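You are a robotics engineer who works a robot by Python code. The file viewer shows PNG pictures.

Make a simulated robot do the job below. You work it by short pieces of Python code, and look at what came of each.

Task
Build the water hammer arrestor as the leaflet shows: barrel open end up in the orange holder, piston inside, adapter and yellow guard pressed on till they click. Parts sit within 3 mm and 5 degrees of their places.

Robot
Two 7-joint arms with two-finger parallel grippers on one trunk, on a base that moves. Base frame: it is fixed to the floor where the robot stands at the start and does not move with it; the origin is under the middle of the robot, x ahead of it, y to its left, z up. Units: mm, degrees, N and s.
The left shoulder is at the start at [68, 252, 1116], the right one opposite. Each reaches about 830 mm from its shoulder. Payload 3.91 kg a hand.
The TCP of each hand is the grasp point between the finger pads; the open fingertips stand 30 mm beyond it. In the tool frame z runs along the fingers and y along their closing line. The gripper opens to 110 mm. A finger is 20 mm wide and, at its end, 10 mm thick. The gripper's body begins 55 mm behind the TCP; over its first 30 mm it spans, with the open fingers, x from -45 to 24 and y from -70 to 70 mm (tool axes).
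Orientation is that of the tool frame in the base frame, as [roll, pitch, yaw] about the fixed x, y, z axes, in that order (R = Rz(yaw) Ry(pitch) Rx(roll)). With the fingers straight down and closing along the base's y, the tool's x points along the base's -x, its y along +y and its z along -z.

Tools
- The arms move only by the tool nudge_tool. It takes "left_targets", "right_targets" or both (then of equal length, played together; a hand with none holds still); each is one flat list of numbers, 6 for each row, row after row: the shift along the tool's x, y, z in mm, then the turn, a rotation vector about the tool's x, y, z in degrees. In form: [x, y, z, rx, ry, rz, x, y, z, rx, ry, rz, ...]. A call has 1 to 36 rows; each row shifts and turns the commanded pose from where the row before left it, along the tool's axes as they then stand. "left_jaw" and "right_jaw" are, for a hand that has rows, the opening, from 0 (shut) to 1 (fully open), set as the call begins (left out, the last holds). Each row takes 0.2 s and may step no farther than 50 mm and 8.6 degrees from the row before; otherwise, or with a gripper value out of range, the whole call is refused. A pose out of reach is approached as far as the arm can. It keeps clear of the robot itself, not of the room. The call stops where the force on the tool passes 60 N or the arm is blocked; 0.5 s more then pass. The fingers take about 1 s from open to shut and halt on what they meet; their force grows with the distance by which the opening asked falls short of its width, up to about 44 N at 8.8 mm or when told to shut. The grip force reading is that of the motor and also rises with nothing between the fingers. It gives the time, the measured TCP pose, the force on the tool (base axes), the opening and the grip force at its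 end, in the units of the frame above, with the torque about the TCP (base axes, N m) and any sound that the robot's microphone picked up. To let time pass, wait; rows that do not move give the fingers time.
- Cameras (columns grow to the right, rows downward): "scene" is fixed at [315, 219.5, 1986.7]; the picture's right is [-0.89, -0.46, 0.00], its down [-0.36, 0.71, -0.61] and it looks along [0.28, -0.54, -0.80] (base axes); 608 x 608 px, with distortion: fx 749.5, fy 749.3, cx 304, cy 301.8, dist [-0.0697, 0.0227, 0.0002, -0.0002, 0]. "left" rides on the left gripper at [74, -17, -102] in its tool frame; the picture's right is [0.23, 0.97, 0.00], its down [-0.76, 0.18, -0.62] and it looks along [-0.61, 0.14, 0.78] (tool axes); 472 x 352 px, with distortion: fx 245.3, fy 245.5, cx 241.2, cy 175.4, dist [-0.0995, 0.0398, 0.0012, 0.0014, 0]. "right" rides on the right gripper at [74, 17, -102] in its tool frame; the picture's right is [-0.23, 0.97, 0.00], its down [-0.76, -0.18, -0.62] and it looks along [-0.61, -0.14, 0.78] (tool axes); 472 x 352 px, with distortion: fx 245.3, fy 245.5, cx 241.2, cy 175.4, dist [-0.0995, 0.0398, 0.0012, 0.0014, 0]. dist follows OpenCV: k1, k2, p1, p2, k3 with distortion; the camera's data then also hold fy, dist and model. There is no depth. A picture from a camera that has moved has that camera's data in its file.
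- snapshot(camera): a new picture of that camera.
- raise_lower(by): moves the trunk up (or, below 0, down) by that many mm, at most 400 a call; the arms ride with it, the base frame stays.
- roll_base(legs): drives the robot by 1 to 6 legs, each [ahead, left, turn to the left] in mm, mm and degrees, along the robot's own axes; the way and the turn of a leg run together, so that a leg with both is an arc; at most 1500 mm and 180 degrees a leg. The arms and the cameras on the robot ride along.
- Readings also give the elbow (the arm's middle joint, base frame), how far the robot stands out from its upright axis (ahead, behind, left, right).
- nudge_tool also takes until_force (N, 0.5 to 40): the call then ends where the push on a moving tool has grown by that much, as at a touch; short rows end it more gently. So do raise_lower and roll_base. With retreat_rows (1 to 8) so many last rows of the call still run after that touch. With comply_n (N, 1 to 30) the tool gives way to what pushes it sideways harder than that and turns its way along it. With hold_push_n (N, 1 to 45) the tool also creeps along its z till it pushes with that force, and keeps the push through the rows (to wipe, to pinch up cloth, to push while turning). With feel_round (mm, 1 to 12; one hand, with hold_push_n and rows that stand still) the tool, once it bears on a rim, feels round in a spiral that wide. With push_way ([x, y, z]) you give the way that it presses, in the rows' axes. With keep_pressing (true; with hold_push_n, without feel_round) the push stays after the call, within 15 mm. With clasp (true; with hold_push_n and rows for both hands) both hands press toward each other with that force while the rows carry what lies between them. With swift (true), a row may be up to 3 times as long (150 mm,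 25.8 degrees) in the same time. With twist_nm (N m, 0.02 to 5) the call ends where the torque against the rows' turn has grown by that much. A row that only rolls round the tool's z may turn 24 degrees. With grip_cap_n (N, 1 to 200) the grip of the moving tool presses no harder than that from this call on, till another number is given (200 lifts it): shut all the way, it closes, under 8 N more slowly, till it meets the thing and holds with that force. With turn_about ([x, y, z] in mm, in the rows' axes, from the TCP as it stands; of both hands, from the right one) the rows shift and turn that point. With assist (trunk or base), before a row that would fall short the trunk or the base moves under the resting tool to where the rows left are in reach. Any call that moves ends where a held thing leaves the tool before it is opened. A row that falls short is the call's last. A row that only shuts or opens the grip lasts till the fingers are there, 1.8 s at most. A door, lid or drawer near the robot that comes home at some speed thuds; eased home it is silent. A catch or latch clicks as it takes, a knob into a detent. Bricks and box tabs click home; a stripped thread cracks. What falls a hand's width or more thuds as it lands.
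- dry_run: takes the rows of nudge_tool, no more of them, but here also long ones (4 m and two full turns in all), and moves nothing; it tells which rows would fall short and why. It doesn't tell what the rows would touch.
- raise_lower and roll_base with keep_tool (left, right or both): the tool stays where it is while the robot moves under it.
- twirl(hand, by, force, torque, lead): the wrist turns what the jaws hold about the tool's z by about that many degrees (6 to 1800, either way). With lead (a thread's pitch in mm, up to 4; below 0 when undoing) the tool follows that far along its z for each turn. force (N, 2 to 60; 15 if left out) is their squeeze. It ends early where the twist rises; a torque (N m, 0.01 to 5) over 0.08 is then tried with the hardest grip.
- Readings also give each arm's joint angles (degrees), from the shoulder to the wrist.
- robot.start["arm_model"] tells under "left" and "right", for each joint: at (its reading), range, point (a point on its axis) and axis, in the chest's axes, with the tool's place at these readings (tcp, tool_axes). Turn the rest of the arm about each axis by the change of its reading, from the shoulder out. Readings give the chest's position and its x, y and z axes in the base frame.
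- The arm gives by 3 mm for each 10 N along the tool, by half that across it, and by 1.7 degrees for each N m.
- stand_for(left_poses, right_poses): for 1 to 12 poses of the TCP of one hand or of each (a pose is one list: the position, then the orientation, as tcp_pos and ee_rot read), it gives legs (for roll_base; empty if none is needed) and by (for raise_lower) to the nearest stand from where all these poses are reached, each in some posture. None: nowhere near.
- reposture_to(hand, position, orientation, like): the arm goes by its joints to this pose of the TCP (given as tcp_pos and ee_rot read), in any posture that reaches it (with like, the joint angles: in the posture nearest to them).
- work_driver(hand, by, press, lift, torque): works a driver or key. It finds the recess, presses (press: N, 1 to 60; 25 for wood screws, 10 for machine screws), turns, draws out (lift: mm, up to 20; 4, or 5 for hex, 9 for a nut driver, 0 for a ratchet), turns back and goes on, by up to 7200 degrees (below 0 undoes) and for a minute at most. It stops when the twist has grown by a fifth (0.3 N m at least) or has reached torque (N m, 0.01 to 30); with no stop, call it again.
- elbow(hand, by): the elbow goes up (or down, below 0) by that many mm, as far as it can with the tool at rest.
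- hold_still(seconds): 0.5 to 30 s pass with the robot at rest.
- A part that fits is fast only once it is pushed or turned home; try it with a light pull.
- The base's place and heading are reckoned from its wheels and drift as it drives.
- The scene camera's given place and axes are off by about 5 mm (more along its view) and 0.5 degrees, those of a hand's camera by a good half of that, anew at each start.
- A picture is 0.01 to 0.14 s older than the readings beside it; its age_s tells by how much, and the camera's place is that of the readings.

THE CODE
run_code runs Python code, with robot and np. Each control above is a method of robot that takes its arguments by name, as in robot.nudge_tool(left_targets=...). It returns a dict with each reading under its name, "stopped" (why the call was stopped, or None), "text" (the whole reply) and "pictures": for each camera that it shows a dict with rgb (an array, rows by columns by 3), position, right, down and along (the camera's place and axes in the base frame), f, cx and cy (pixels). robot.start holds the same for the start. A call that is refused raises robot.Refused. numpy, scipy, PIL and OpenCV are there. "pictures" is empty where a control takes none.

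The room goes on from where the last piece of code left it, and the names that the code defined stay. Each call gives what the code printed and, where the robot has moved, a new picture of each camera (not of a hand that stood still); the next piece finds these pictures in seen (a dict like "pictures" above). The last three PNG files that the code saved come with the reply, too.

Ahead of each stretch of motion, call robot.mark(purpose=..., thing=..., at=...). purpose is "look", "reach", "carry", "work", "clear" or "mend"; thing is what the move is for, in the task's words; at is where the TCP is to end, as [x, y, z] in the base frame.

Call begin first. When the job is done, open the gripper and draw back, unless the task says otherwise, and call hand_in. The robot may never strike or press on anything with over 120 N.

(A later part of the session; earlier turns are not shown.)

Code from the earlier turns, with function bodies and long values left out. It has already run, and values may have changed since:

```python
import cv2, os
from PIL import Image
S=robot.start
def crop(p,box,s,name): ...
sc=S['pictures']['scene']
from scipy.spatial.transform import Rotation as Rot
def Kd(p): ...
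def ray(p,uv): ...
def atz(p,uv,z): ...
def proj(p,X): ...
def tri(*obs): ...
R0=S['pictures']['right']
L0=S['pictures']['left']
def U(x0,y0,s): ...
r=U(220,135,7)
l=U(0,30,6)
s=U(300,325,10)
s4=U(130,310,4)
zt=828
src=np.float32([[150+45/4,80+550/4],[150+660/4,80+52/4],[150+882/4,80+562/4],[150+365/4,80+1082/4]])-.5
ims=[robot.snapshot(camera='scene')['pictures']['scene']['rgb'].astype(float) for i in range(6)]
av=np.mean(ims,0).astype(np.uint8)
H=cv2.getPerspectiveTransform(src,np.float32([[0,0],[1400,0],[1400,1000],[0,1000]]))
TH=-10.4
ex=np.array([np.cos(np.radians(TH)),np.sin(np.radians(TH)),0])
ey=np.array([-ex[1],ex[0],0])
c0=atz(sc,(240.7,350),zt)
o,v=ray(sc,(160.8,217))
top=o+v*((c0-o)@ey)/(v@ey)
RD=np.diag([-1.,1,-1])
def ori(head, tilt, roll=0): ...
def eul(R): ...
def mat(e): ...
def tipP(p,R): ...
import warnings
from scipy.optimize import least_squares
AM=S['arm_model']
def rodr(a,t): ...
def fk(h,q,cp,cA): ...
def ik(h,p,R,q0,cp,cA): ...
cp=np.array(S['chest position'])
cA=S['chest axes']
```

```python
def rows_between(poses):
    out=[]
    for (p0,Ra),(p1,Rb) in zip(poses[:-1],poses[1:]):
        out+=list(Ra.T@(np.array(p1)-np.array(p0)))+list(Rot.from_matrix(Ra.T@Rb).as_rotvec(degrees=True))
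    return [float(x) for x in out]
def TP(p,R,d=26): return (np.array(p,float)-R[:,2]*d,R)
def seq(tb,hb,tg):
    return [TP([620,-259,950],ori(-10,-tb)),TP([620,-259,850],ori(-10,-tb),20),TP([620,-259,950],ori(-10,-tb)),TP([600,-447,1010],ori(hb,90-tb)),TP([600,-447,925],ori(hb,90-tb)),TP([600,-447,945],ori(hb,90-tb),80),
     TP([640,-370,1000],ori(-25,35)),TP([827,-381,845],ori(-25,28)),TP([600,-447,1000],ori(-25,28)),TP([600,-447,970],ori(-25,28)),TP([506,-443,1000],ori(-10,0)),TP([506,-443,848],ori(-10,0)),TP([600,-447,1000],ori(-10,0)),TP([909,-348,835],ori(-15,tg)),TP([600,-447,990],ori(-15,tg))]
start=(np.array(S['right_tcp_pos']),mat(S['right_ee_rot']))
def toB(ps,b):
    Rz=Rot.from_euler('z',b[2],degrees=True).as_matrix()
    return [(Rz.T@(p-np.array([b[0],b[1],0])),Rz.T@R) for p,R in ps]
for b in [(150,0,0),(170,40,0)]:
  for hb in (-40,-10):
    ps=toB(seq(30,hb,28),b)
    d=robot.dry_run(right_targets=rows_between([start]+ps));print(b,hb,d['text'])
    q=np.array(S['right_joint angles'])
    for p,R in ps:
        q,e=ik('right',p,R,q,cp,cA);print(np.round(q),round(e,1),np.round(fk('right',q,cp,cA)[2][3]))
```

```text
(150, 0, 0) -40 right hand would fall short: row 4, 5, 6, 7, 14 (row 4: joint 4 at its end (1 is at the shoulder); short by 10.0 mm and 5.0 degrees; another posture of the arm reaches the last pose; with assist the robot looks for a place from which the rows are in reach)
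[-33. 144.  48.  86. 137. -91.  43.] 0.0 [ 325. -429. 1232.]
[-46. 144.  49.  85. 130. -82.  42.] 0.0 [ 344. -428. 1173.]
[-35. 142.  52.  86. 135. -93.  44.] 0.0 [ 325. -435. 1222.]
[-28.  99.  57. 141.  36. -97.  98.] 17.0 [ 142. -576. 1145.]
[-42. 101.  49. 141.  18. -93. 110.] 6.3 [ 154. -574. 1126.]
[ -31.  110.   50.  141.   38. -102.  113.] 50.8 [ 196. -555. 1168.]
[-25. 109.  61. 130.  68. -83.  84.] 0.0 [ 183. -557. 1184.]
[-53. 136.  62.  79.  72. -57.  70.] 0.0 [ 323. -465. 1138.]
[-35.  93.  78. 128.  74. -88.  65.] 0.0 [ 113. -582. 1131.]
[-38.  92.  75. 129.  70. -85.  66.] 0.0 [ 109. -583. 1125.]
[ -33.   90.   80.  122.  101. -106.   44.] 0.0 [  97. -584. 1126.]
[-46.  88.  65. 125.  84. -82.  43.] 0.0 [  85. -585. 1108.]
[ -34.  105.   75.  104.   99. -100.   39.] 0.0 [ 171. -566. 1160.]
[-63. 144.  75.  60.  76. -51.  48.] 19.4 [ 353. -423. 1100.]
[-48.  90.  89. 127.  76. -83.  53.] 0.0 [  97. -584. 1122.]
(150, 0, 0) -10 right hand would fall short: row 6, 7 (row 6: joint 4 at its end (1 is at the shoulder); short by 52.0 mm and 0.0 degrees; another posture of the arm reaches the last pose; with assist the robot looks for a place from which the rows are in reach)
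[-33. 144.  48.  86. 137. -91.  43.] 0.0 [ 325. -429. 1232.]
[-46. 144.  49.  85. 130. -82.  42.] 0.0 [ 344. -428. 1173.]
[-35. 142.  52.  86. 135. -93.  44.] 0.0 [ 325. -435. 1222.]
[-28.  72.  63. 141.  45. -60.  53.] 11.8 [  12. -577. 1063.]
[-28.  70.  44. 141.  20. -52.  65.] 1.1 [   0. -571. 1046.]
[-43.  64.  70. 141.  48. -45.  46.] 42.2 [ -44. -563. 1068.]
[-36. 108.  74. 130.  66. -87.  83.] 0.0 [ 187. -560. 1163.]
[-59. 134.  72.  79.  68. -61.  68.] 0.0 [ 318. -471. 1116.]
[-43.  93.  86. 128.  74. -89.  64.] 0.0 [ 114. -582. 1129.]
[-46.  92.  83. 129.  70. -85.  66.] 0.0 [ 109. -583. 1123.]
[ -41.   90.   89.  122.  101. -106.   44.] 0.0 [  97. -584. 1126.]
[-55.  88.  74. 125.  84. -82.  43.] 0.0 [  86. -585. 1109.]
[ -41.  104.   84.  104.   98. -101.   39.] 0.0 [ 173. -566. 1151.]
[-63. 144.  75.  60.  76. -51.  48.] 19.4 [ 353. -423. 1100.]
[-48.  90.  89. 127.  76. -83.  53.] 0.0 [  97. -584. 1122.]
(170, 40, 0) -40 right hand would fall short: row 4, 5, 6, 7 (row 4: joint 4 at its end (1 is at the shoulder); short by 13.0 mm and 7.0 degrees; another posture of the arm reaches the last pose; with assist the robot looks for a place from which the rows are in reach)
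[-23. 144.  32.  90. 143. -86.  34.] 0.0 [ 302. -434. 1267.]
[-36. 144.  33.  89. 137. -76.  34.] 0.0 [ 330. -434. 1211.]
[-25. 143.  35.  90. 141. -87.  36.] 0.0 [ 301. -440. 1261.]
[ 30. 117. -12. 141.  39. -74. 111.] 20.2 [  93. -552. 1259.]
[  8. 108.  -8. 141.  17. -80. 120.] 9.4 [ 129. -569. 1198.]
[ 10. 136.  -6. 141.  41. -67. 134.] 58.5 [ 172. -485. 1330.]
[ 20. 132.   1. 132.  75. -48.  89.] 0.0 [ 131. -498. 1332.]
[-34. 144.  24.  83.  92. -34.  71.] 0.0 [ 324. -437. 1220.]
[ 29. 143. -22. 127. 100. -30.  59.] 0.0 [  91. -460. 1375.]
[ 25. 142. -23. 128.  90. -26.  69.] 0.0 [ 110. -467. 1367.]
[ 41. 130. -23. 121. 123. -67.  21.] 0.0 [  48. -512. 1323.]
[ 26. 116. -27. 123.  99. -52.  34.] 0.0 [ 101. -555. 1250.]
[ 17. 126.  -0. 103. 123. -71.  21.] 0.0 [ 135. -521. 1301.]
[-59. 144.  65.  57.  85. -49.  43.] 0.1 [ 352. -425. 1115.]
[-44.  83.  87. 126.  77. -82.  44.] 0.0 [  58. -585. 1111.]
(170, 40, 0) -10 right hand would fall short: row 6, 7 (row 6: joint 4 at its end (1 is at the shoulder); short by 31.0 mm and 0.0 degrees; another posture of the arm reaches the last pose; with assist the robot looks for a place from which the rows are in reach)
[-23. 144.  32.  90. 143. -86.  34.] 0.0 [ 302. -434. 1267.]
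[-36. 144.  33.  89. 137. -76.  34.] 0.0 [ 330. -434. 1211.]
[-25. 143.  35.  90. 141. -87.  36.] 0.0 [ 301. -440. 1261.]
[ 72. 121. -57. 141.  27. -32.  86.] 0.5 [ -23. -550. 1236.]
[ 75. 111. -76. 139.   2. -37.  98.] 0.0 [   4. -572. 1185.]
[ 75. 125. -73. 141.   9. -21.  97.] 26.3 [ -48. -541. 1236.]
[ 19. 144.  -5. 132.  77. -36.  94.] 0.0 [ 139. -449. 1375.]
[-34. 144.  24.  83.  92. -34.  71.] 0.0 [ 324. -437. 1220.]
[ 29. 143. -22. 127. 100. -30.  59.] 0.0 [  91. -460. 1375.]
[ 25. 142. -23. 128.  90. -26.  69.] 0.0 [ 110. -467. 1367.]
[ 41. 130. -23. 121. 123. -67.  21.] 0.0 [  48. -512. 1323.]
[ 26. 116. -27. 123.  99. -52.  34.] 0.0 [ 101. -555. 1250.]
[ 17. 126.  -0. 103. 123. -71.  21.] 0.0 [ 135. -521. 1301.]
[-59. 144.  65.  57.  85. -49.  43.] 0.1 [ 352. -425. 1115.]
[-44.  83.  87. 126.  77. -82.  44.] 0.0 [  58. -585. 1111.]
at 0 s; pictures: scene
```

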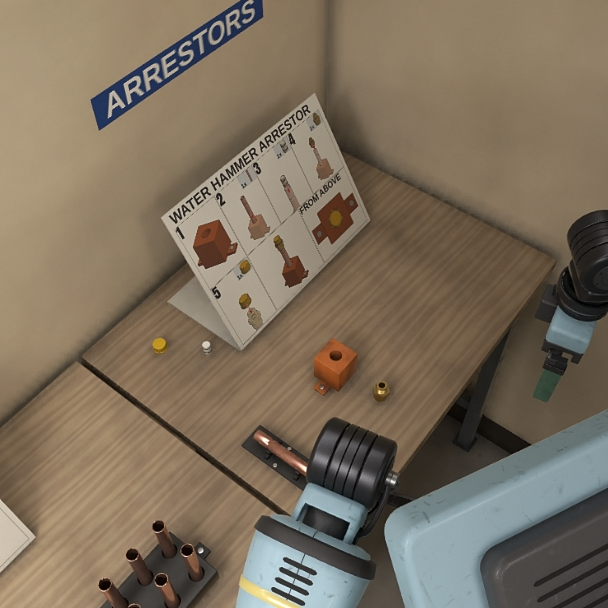

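```python
def seq(tb,hb,tg):
    return [TP([620,-259,950],ori(-10,-tb)),TP([620,-259,850],ori(-10,-tb),20),TP([620,-259,950],ori(-10,-tb)),TP([600,-447,1000],ori(hb,90-tb),20),TP([600,-447,925],ori(hb,90-tb),20),TP([600,-447,990],ori(hb,85-tb),40),
     TP([700,-400,970],ori(-25,30)),TP([827,-381,845],ori(-25,28)),TP([600,-447,1000],ori(-25,28)),TP([600,-447,970],ori(-25,28)),TP([506,-443,1000],ori(-10,0)),TP([506,-443,848],ori(-10,0)),TP([600,-447,1000],ori(-10,0)),TP([909,-348,835],ori(-15,tg)),TP([600,-447,990],ori(-15,tg))]
for b in [(190,60,0),(210,75,0)]:
  for tb in (30,40):
    for tg in (20,28):
      ps=toB(seq(tb,-10,tg),b)
      d=robot.dry_run(right_targets=rows_between([start]+ps));print(b,tb,tg,d['text'])
```

```text
(190, 60, 0) 30 20 every row is in reach
(190, 60, 0) 30 28 every row is in reach
(190, 60, 0) 40 20 every row is in reach
(190, 60, 0) 40 28 every row is in reach
(210, 75, 0) 30 20 every row is in reach
(210, 75, 0) 30 28 every row is in reach
(210, 75, 0) 40 20 every row is in reach
(210, 75, 0) 40 28 every row is in reach
at 0 s; pictures: scene
```

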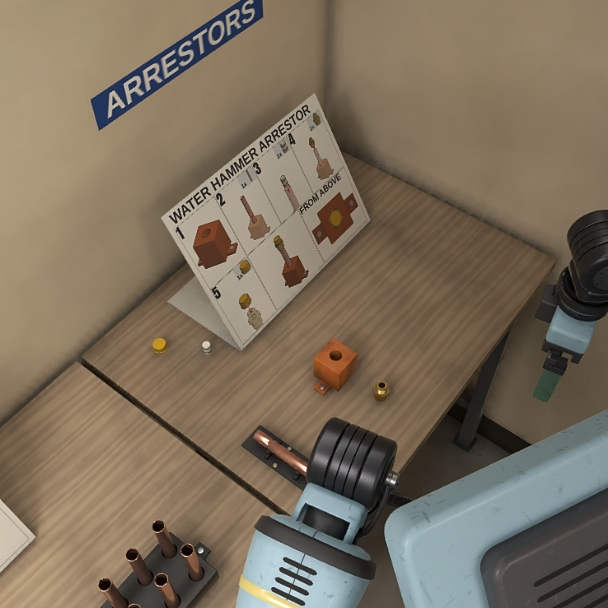

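```python
PICS={}
def shot(name,cam='right',n=5):
    rs=[robot.snapshot(camera=cam) for i in range(n)]
    p=dict(rs[-1]['pictures'][cam]);p['rgb']=np.mean([x['pictures'][cam]['rgb'].astype(float) for x in rs],0).round().astype(np.uint8)
    p['tcp']=np.array(rs[-1].get('right_tcp_pos',last['right_tcp_pos']));p['R']=mat(rs[-1].get('right_ee_rot',last['right_ee_rot']))
    PICS[name]=p;return p
robot.mark(purpose='reach',thing='barrel',at=[471,-347,1178])
last=robot.roll_base(legs=[[195,65,0]]);print(last['text'])
p=shot('r1');s1=shot('s1','scene');l1=shot('l1','left')
print(robot.snapshot(camera='right').keys())
crop(p,(0,0,472,352),3,'a.png')
```

```text
time_s: 2.0
left_tcp_pos: [620.8, -16.5, 1133.0]
left_ee_rot: [180.0, -0.1, -180.0]
left_wrist_force: [0.2, 0.2, 0.5]
left_moment: [-0.01, 0.03, 0.03]
left_gripper_width: 110.1
left_finger_force: 0.0
left_joint angles: [132.9, -3.6, -69.9, 79.8, -78.5, 110.9, -91.9]
left_elbow: [580.0, 268.3, 1207.9]
right_tcp_pos: [470.5, -345.4, 1176.8]
right_ee_rot: [179.9, 0.1, -180.0]
right_wrist_force: [0.1, 0.0, 0.0]
right_moment: [0.02, 0.0, 0.02]
right_gripper_width: 110.0
right_finger_force: 0.1
right_joint angles: [59.1, 122.8, 1.5, 122.1, 133.6, -101.3, 28.0]
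right_elbow: [199.3, -465.6, 1288.5]
trunk travel left (down, up): [-380.0, 134.0]
robot x, y, heading: [191.3, 68.2, -0.3]
stands out: [478.0, 298.0, 311.0, 611.0]
chest position: [246.2, 65.1, 1125.8]
chest axes: [[0.8781, 0.0004, -0.4785], [-0.0005, 1.0, -0.0001], [0.4785, 0.0004, 0.8781]]
dict_keys(['stopped', 'text', 'taken', 'pictures'])
at 2 s; pictures: scene, right, left, a.png
```

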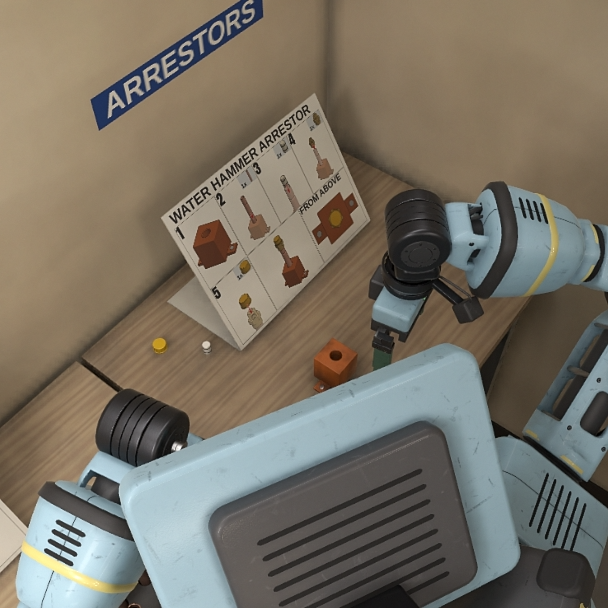

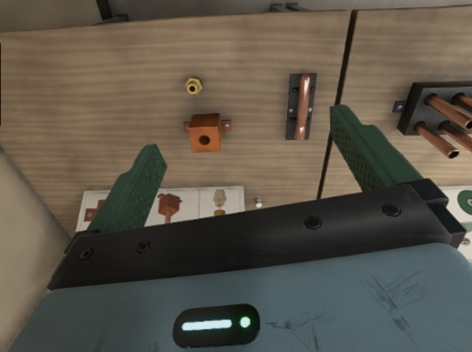

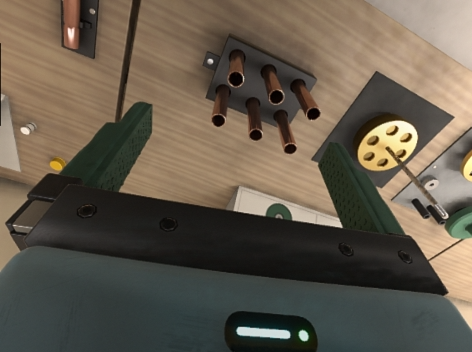

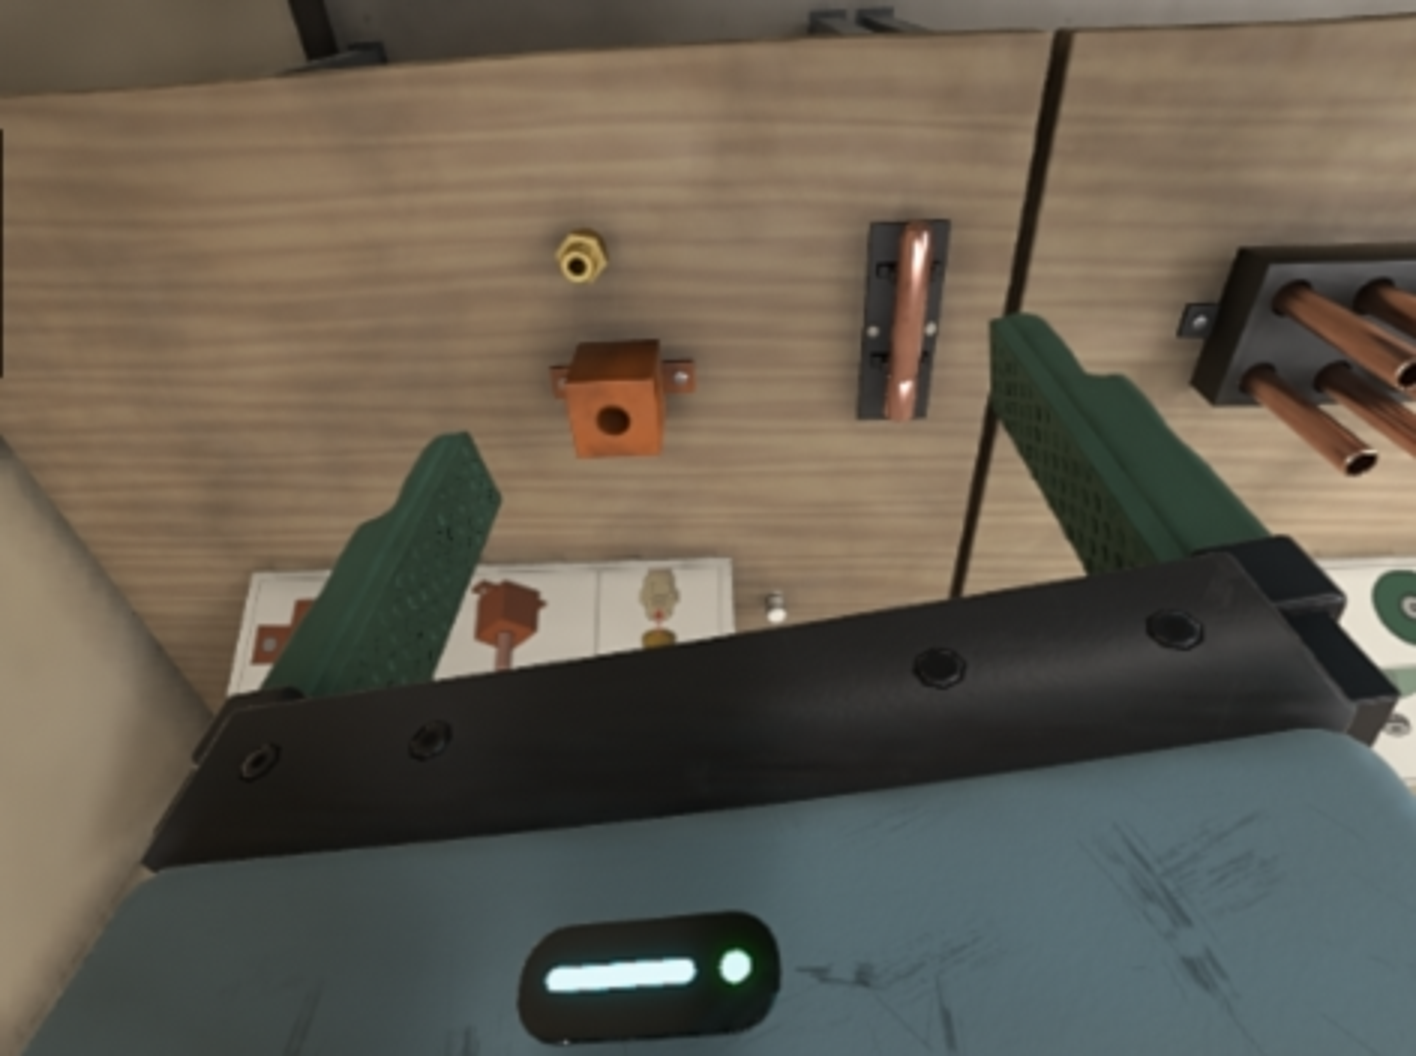

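```python
def camtool(p): 
    return p['R'].T@(p['position']-p['tcp']), np.array([p['right'],p['down'],p['along']])@p['R']
np.set_printoptions(precision=3,suppress=True)
print(p['position'],camtool(p))
R0['tcp']=start[0];R0['R']=start[1];print(camtool(R0))
print(robot.snapshot(camera='right')['text'])
crop(p,(175,65,335,165),8,'a.png');crop(l1,(0,0,130,185),6,'b.png')
```

```text
[ 397.6 -328.5 1280.4] (array([  72.719,   17.081, -103.697]), array([[-0.227,  0.974,  0.   ],
       [-0.762, -0.177, -0.623],
       [-0.607, -0.142,  0.782]]))
(array([  73.753,   19.152, -103.496]), array([[-0.227,  0.974,  0.001],
       [-0.761, -0.176, -0.624],
       [-0.608, -0.143,  0.781]]))
taken
at 2 s; pictures: a.png, b.png
```

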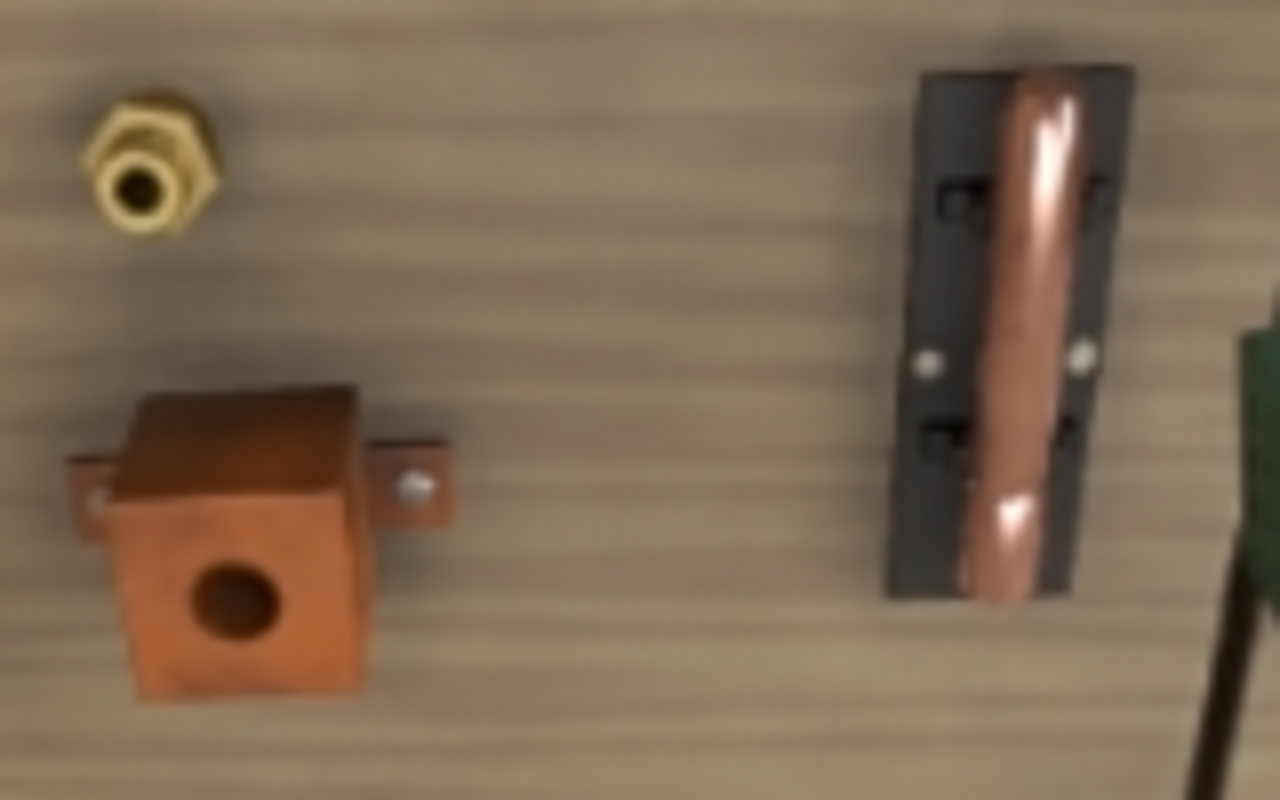

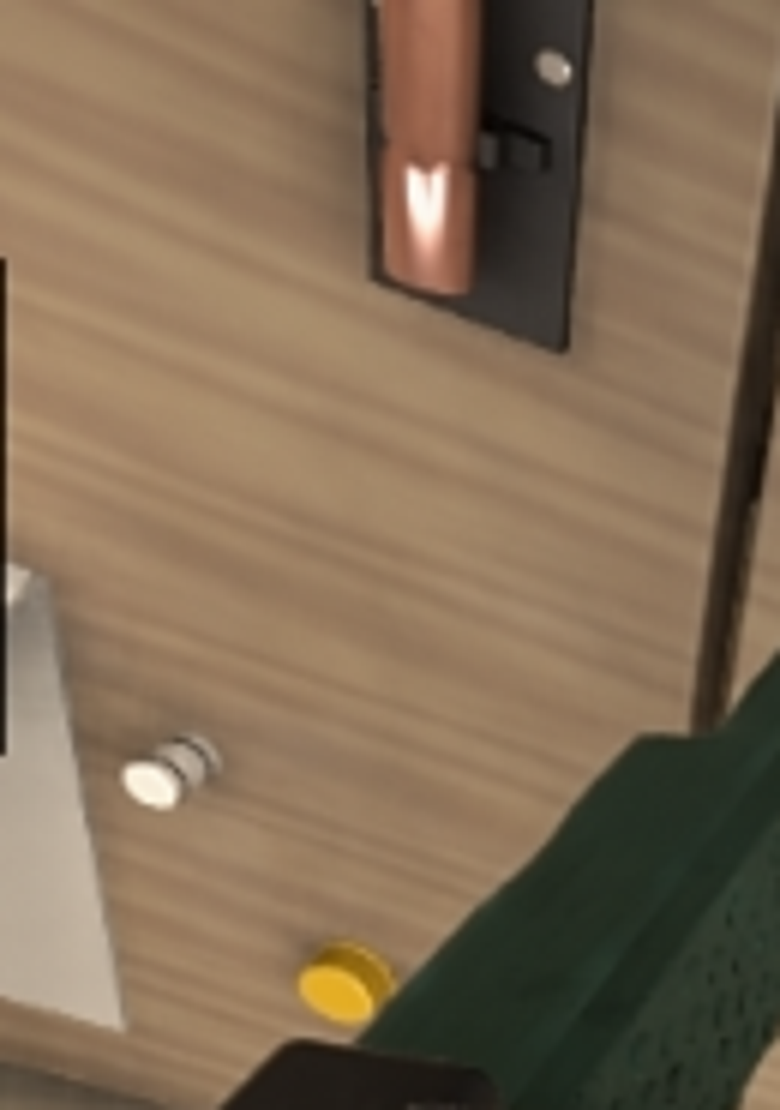

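```python
np.set_printoptions(precision=2,suppress=True)
r1=PICS['r1'];a=U(175,65,8);b=U(0,0,6);s12=U(235,415,12)
print('hole',tri((r1,a(236,601)),(R0,r(258,492))),tri((r1,a(236,601)),(sc,s(358,306))))
print('screw',tri((r1,a(415,486)),(R0,r(366,379))))
print('crscrew',tri((r1,a(1082,356)),(l1,b(553,68))),tri((r1,a(928,364)),(R0,r(739,307))))
print('crcorner',tri((r1,a(886,600)),(l1,b(370,280))),tri((r1,a(1070,595)),(l1,b(568,354))))
print('barrel end',tri((r1,a(996,590)),(l1,b(428,275))),tri((r1,a(996,590)),(l1,b(428,275)),(sc,s12(258,228))))
print('piston',tri((r1,(777/3-.5,614/3-.5)),(l1,b(150,785))))
for z in (822,826):
  print(z,[atz(r1,a(*u),z+2) for u in [(922,73),(1136,64),(1070,595),(886,600)]])
  print([atz(r1,a(*u),z+22) for u in [(1050,66),(1040,140),(1003,490),(996,590)]])
  print([atz(r1,a(*u),z+55) for u in [(110,503),(341,490),(360,694),(140,701),(236,601)]])
```

```text
hole (array([ 612.67, -451.53,  874.76]), [1.0, 1.0]) (array([ 595.37, -440.36,  901.41]), [3.0, 3.0])
screw (array([ 618.06, -410.95,  822.91]), [0.5, 0.5])
crscrew (array([ 617.31, -239.57,  824.74]), [1.9, 1.9]) (array([ 613.43, -278.63,  824.66]), [0.8, 0.8])
crcorner (array([ 677.4 , -295.57,  822.24]), [1.9, 1.9]) (array([ 687.27, -246.3 ,  820.38]), [2.6, 2.6])
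barrel end (array([ 667.75, -268.67,  841.88]), [2.7, 2.7]) (array([ 663.64, -268.32,  844.14]), [5.1, 2.6, 5.5])
piston (array([ 839.37, -385.63,  840.59]), [0.9, 0.9])
822 [array([ 542.35, -271.02,  824.  ]), array([ 550.64, -222.95,  824.  ]), array([ 687.79, -247.64,  824.  ]), array([ 678.38, -296.27,  824.  ])]
[array([ 540.44, -246.06,  844.  ]), array([ 556.23, -249.56,  844.  ]), array([ 641.28, -265.51,  844.  ]), array([ 669.4 , -269.74,  844.  ])]
[array([ 579.52, -469.98,  877.  ]), array([ 588.85, -417.41,  877.  ]), array([ 642.96, -428.54,  877.  ]), array([ 632.36, -481.85,  877.  ]), array([ 611.  , -449.88,  877.  ])]
826 [array([ 541.08, -271.53,  828.  ]), array([ 549.3 , -223.88,  828.  ]), array([ 685.25, -248.35,  828.  ]), array([ 675.92, -296.56,  828.  ])]
[array([ 539.13, -246.81,  848.  ]), array([ 554.78, -250.28,  848.  ]), array([ 639.04, -266.09,  848.  ]), array([ 666.9 , -270.28,  848.  ])]
[array([ 577.72, -468.58,  881.  ]), array([ 586.95, -416.53,  881.  ]), array([ 640.53, -427.55,  881.  ]), array([ 630.03, -480.33,  881.  ]), array([ 608.88, -448.67,  881.  ])]
at 2 s; pictures: none, as the robot has not moved
```

```python
from scipy.spatial.transform import Slerp
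from scipy.ndimage import gaussian_filter1d
cmd=[np.array([471.2,-345.5,1178.0]),mat([179.9,0.1,179.95])]
LOG=[]
def plan(wps,step=40,ang=7,blend=0.0,nmin=2):
    P=[cmd[0]]+[np.array(w[0],float) for w in wps];Rs=Rot.from_matrix([cmd[1]]+[w[1] for w in wps])
    d=[max(np.linalg.norm(P[i+1]-P[i])/step,np.degrees((Rs[i].inv()*Rs[i+1]).magnitude())/ang,1e-3) for i in range(len(wps))]
    T=np.r_[0,np.cumsum(d)];N=600;t=np.linspace(0,T[-1],N)
    X=np.array([np.interp(t,T,[p[k] for p in P]) for k in range(3)]).T
    V=(Rs[0].inv()*Slerp(T,Rs)(np.clip(t,0,T[-1]))).as_rotvec();Y=np.c_[X,V]
    if blend>0:
        Z=np.r_[2*Y[0]-Y[:0:-1],Y,2*Y[-1]-Y[-2::-1]]
        Y=gaussian_filter1d(Z,blend/T[-1]*N,axis=0)[N-1:2*N-1]
    n=max(nmin,int(np.ceil(T[-1]+1.4)))
    w=np.minimum(1,np.minimum(np.arange(n)+1,n-np.arange(n))*0.42);u=np.cumsum(w)/w.sum()*T[-1]
    Yi=np.array([np.interp(u,t,Y[:,k]) for k in range(6)]).T
    out=[(y[:3],(Rs[0]*Rot.from_rotvec(y[3:])).as_matrix()) for y in Yi];out[-1]=(P[-1],Rs[-1].as_matrix());return out
def brief(r):
    print('\n'.join(x for x in r['text'].split('\n') if not x.startswith(('left_','stands','chest axes','robot x'))))
def go(wps,jaw=None,step=40,ang=7,blend=0.0,nmin=2,check=True,**kw):
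    global last
    ps=plan(wps,step,ang,blend,nmin);rows=rows_between([tuple(cmd)]+ps)
    if check:
        d=robot.dry_run(right_targets=rows)['text']
        if 'every row' not in d: print('DRY',d);raise RuntimeError(d)
    if jaw is not None: kw['right_jaw']=jaw/110
    last=robot.nudge_tool(right_targets=rows,**kw)
    cmd[0],cmd[1]=ps[-1];brief(last);print('stopped',last['stopped'],'cmd',cmd[0],'meas-cmd',np.array(last['right_tcp_pos'])-cmd[0],Rot.from_matrix(mat(last['right_ee_rot'])@cmd[1].T).as_rotvec(degrees=True))
    LOG.append((cmd[0].copy(),cmd[1].copy(),last));return last
def look(name,s=3):
    p=shot(name);p['cmd']=(cmd[0].copy(),cmd[1].copy());p['q']=last['right_joint angles'];p['w']=last['right_gripper_width'];print('cam in tool',camtool(p)[0]);crop(p,(0,0,472,260),s,'a.png');return p
TH=-10.5
ex=np.array([np.cos(np.radians(TH)),np.sin(np.radians(TH)),0]);ey=np.array([-ex[1],ex[0],0])
G=np.array([669,-269.7,843])-ex*19
Rb=ori(TH,-30)
pre=TP(G,Rb,22+55)
robot.mark(purpose='reach',thing='barrel',at=list(map(float,TP(G,Rb,22)[0])))
go([pre],jaw=44,step=45)
p=look('r2')
```

```text
time_s: 4.5
right_tcp_pos: [685.4, -273.1, 908.7]
right_ee_rot: [-179.8, -30.0, 169.7]
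right_wrist_force: [0.9, 1.1, 0.5]
right_moment: [0.01, 0.0, -0.02]
right_gripper_width: 44.1
right_finger_force: 0.1
right_joint angles: [-39.2, 138.7, 44.2, 80.2, 131.1, -89.3, 32.8]
right_elbow: [514.7, -389.8, 1197.6]
right joints allow a turn about the tool's z of: [140.0, -210.0]
trunk travel left (down, up): [-380.0, 134.0]
chest position: [245.9, 65.2, 1126.0]
stopped None cmd [ 688.17 -273.25  909.68] meas-cmd [-2.77  0.15 -0.98] [-0.17  0.03  0.3 ]
cam in tool [  74.46   19.17 -104.65]
at 4 s; pictures: scene, right, a.png
```

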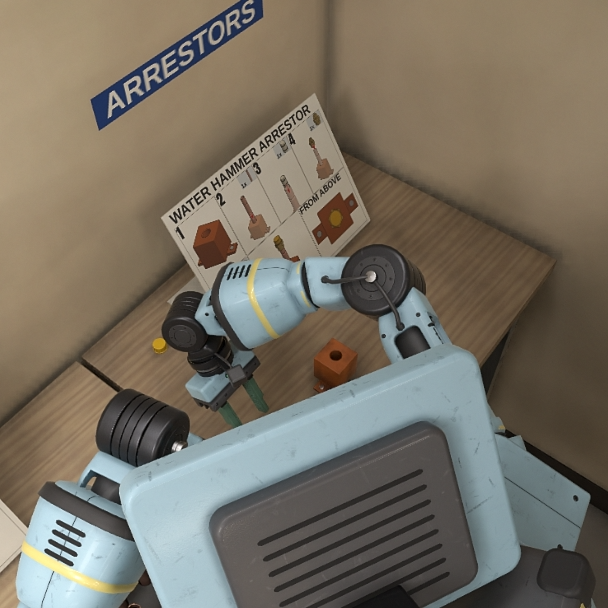

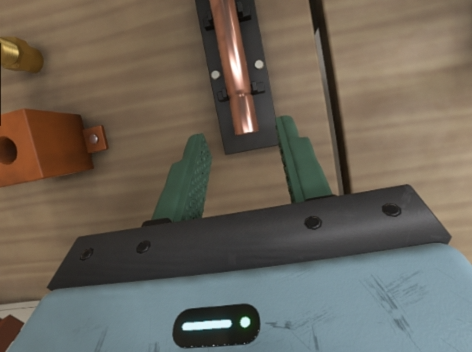

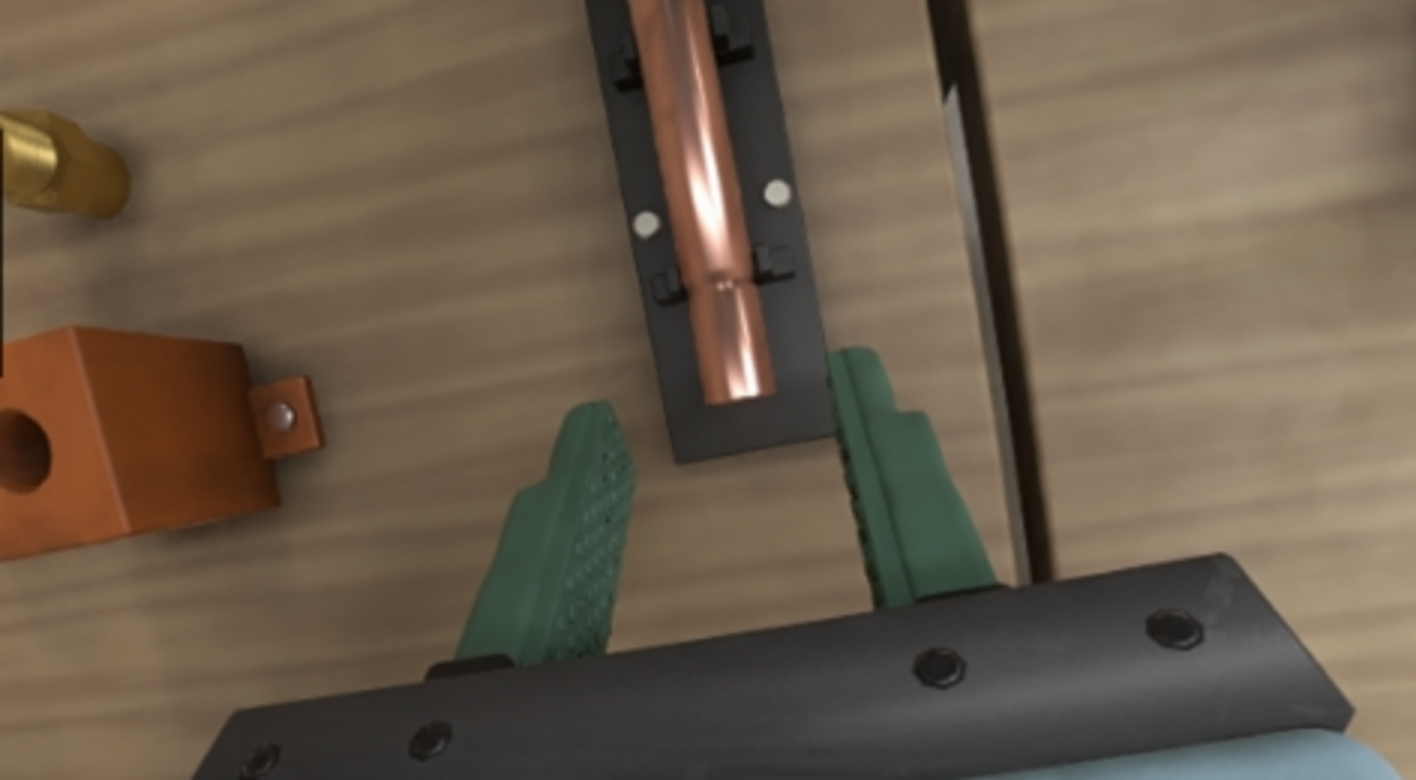

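```python
r2=PICS['r2'];t3=U(0,0,3)
RC0=Rot.from_matrix(camtool(r1)[1]).as_matrix();PC0=np.array([74.,17.3,-102.3])
def toolcam(pc=PC0,rc=RC0):
    d={k:r1[k] for k in('f','fy','cx','cy','dist')};d.update(position=pc,right=rc[0],down=rc[1],along=rc[2]);return d
def overlay(p,box,s,name,sets):
    im=Image.fromarray(p['rgb']).crop(box);im=np.array(im.resize((int(im.width*s),int(im.height*s)),Image.BICUBIC))
    cols=[(255,0,0),(0,255,255),(255,255,0),(255,0,255),(0,255,0),(255,255,255)]
    for i,uv in enumerate(sets):
        for u,v in np.atleast_2d(uv): cv2.circle(im,(int(round((u+.5-box[0])*s)),int(round((v+.5-box[1])*s))),2,cols[i%6],-1)
    Image.fromarray(im).save(name)
def tips(w): return [[x,y*w/2,z] for x in(10,-10) for y in(-1,1) for z in (30,20,10,0,-10,-20)]
def gam(p,g=0.6): 
    d=dict(p);d['rgb']=(255*(p['rgb']/255.)**g).astype(np.uint8);return d
overlay(gam(r2),(140,90,350,230),6,'a.png',[proj(toolcam(),tips(44))])
overlay(gam(r1),(80,90,430,240),4,'b.png',[proj(toolcam(),tips(110))])
for n,u1,u2 in [('scrL',a(928,364),t3(646,224)),('scrR',a(1082,356),t3(777,193)),('c1',a(886,600),t3(675,464)),('hscrew',a(415,486),t3(281,416)),('htop',a(341,490),t3(75,327)),('htop2',a(360,694),t3(130,533)),('hbot',a(358,385),t3(242,345))]:
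    print(n,tri((r1,u1),(r2,u2)))
for z in (840,843,846): print([atz(r2,t3(*u),z) for u in [(666.5,0),(720.5,283),(741,399)]])
```

```text
scrL (array([ 611.77, -277.22,  827.03]), [1.0, 1.0])
scrR (array([ 618.32, -240.06,  826.59]), [0.5, 0.5])
c1 (array([ 677.5 , -295.41,  824.58]), [1.0, 1.0])
hscrew (array([ 616.08, -409.25,  825.02]), [1.0, 1.0])
htop (array([ 588.22, -416.56,  876.38]), [1.2, 1.2])
htop2 (array([ 641.23, -427.22,  877.25]), [1.7, 1.7])
hbot (array([ 588.15, -416.68,  819.53]), [1.1, 1.1])
[array([ 565.16, -248.62,  840.  ]), array([ 637.49, -262.23,  840.  ]), array([ 667.53, -268.27,  840.  ])]
[array([ 566.87, -248.67,  843.  ]), array([ 638.09, -262.06,  843.  ]), array([ 667.68, -268.02,  843.  ])]
[array([ 568.58, -248.71,  846.  ]), array([ 638.69, -261.9 ,  846.  ]), array([ 667.82, -267.76,  846.  ])]
at 4 s; pictures: a.png, b.png
```

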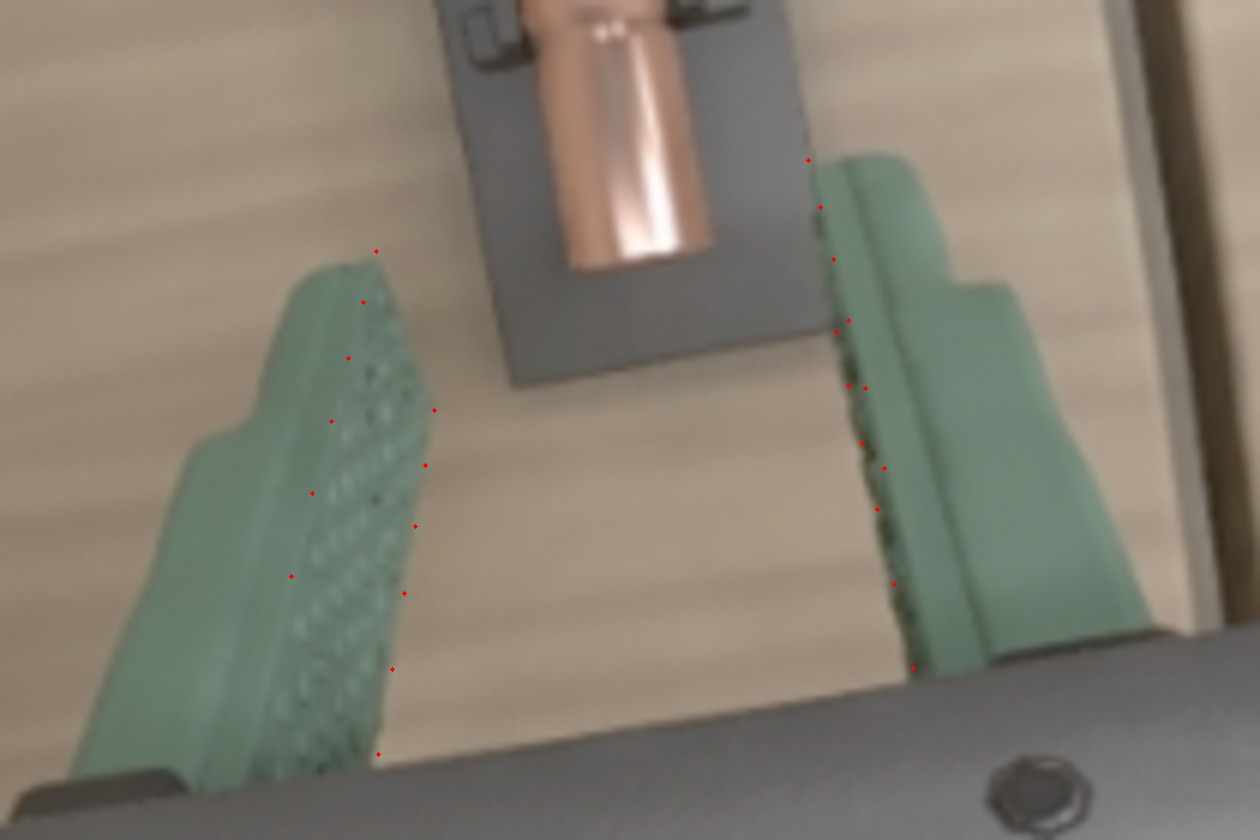

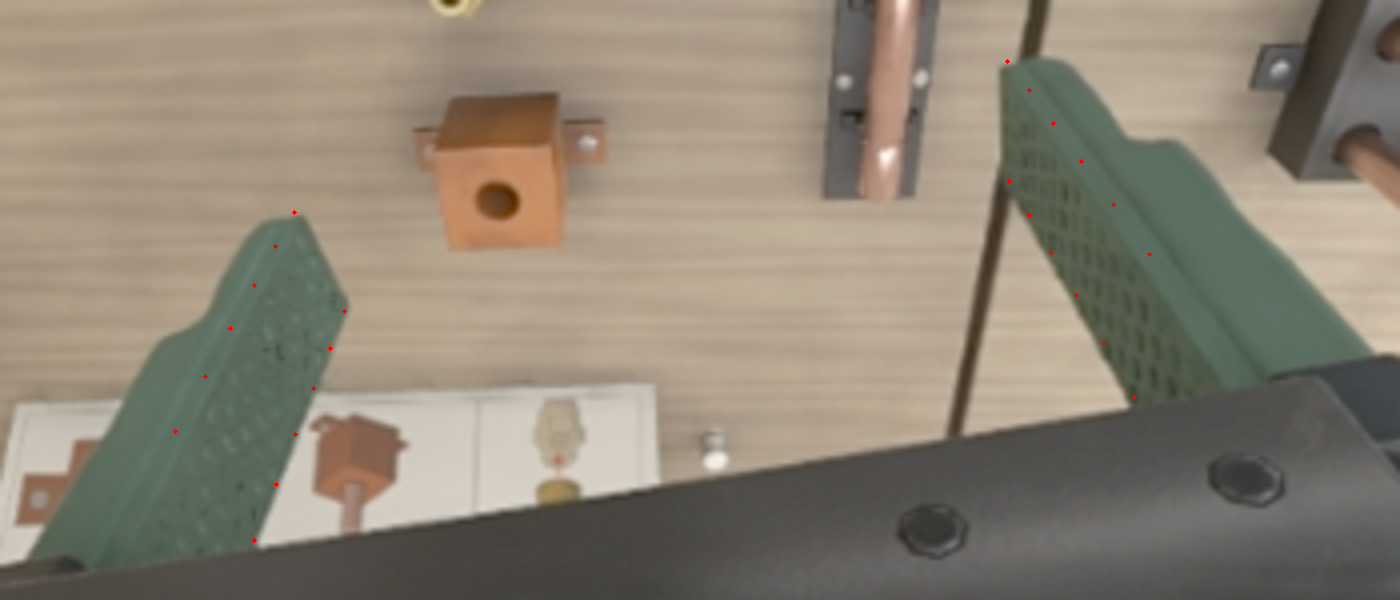

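```python
def wcam(p,pose=None,pc=None,rc=None):
    pos,R=pose if pose is not None else p['cmd']
    pc=PC0 if pc is None else pc;rc=RC0 if rc is None else rc
    d=dict(p);d.update(position=pos+R@pc,right=R@rc[0],down=R@rc[1],along=R@rc[2]);return d
w=wcam(r2)
A=[atz(w,t3(*u),843.5) for u in [(666.5,0),(720.5,283),(741,399)]];print(A)
d=A[2]-A[0];hb=np.degrees(np.arctan2(d[1],d[0]));print(hb)
G=A[2]-d/np.linalg.norm(d)*19
Rb=ori(hb,-30)
go([TP(G,Rb,20)],step=25)
p=look('r3')
```

```text
[array([ 569.76, -249.92,  843.5 ]), array([ 640.26, -263.47,  843.5 ]), array([ 669.55, -269.48,  843.5 ])]
-11.088557939133484
time_s: 5.7
right_tcp_pos: [658.7, -270.1, 860.4]
right_ee_rot: [-179.8, -29.9, 168.8]
right_wrist_force: [-0.6, -1.3, -0.2]
right_moment: [0.02, -0.01, 0.01]
right_gripper_width: 44.1
right_finger_force: 0.1
right_joint angles: [-42.0, 136.3, 42.2, 86.7, 128.6, -81.6, 35.8]
right_elbow: [512.1, -401.7, 1179.0]
right joints allow a turn about the tool's z of: [140.0, -210.0]
trunk travel left (down, up): [-380.0, 134.0]
chest position: [245.9, 64.9, 1126.0]
stopped None cmd [ 660.72 -267.75  860.82] meas-cmd [-2.02 -2.35 -0.42] [-0.19 -0.06 -0.01]
cam in tool [  73.68   18.75 -102.81]
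at 6 s; pictures: scene, right, a.png
```

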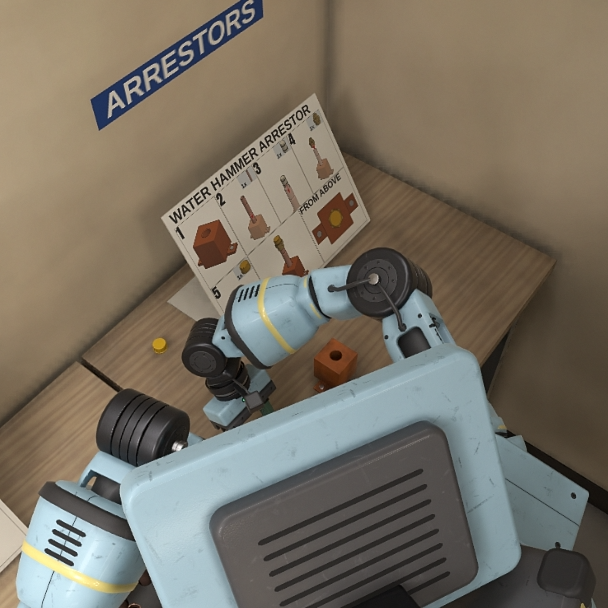

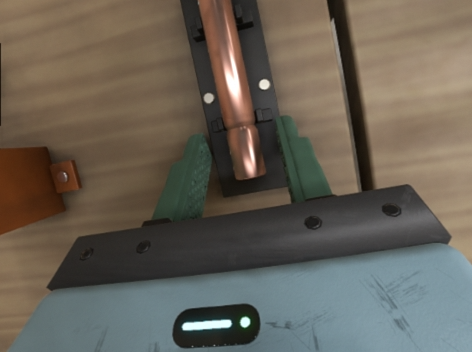

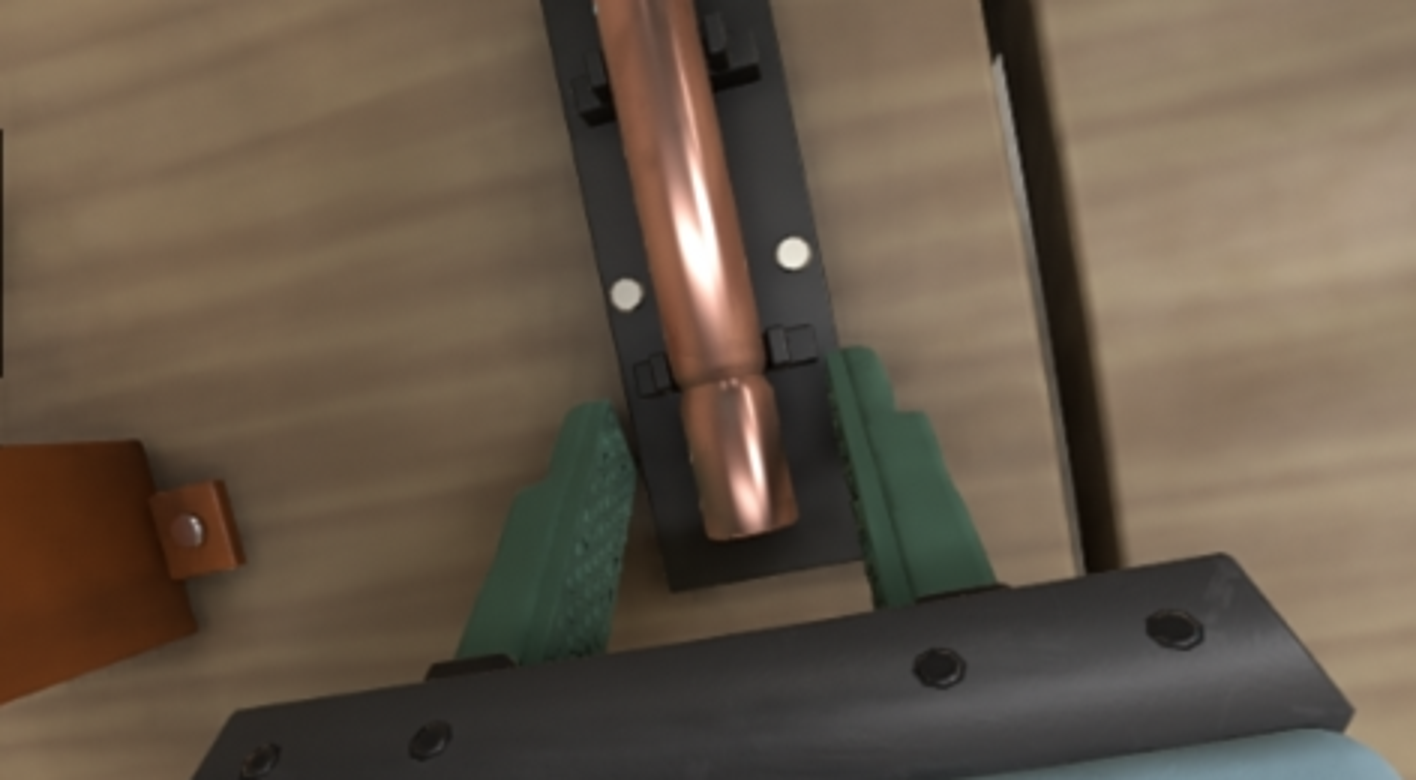

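```python
r3=PICS['r3'];w3=wcam(r3)
print([atz(w3,t3(*u),843.5) for u in [(645,0),(722,383),(752,528)]])
def grip(jaw,**kw):
    global last
    last=robot.nudge_tool(right_targets=[0.]*6,right_jaw=jaw/110,**kw);brief(last);LOG.append((cmd[0].copy(),cmd[1].copy(),last));return last
grip(0)
p=look('r4')
```

```text
[array([ 568.45, -248.18,  843.5 ]), array([ 640.25, -262.07,  843.5 ]), array([ 668.58, -267.36,  843.5 ])]
time_s: 6.7
right_tcp_pos: [660.0, -269.0, 862.2]
right_ee_rot: [-179.9, -29.9, 168.7]
right_wrist_force: [2.2, 3.3, 0.2]
right_mean force: [0.71, 1.75, -0.18]
right_moment: [0.01, -0.04, 0.0]
right_gripper_width: 28.2
right_finger_force: 44.2
right_joint angles: [-42.0, 136.4, 42.3, 86.6, 128.8, -81.6, 35.8]
right_elbow: [512.1, -401.7, 1179.0]
right joints allow a turn about the tool's z of: [140.0, -210.0]
trunk travel left (down, up): [-380.0, 134.0]
chest position: [246.1, 65.4, 1126.0]
cam in tool [  74.49   18.99 -101.85]
at 7 s; pictures: scene, right, a.png
```

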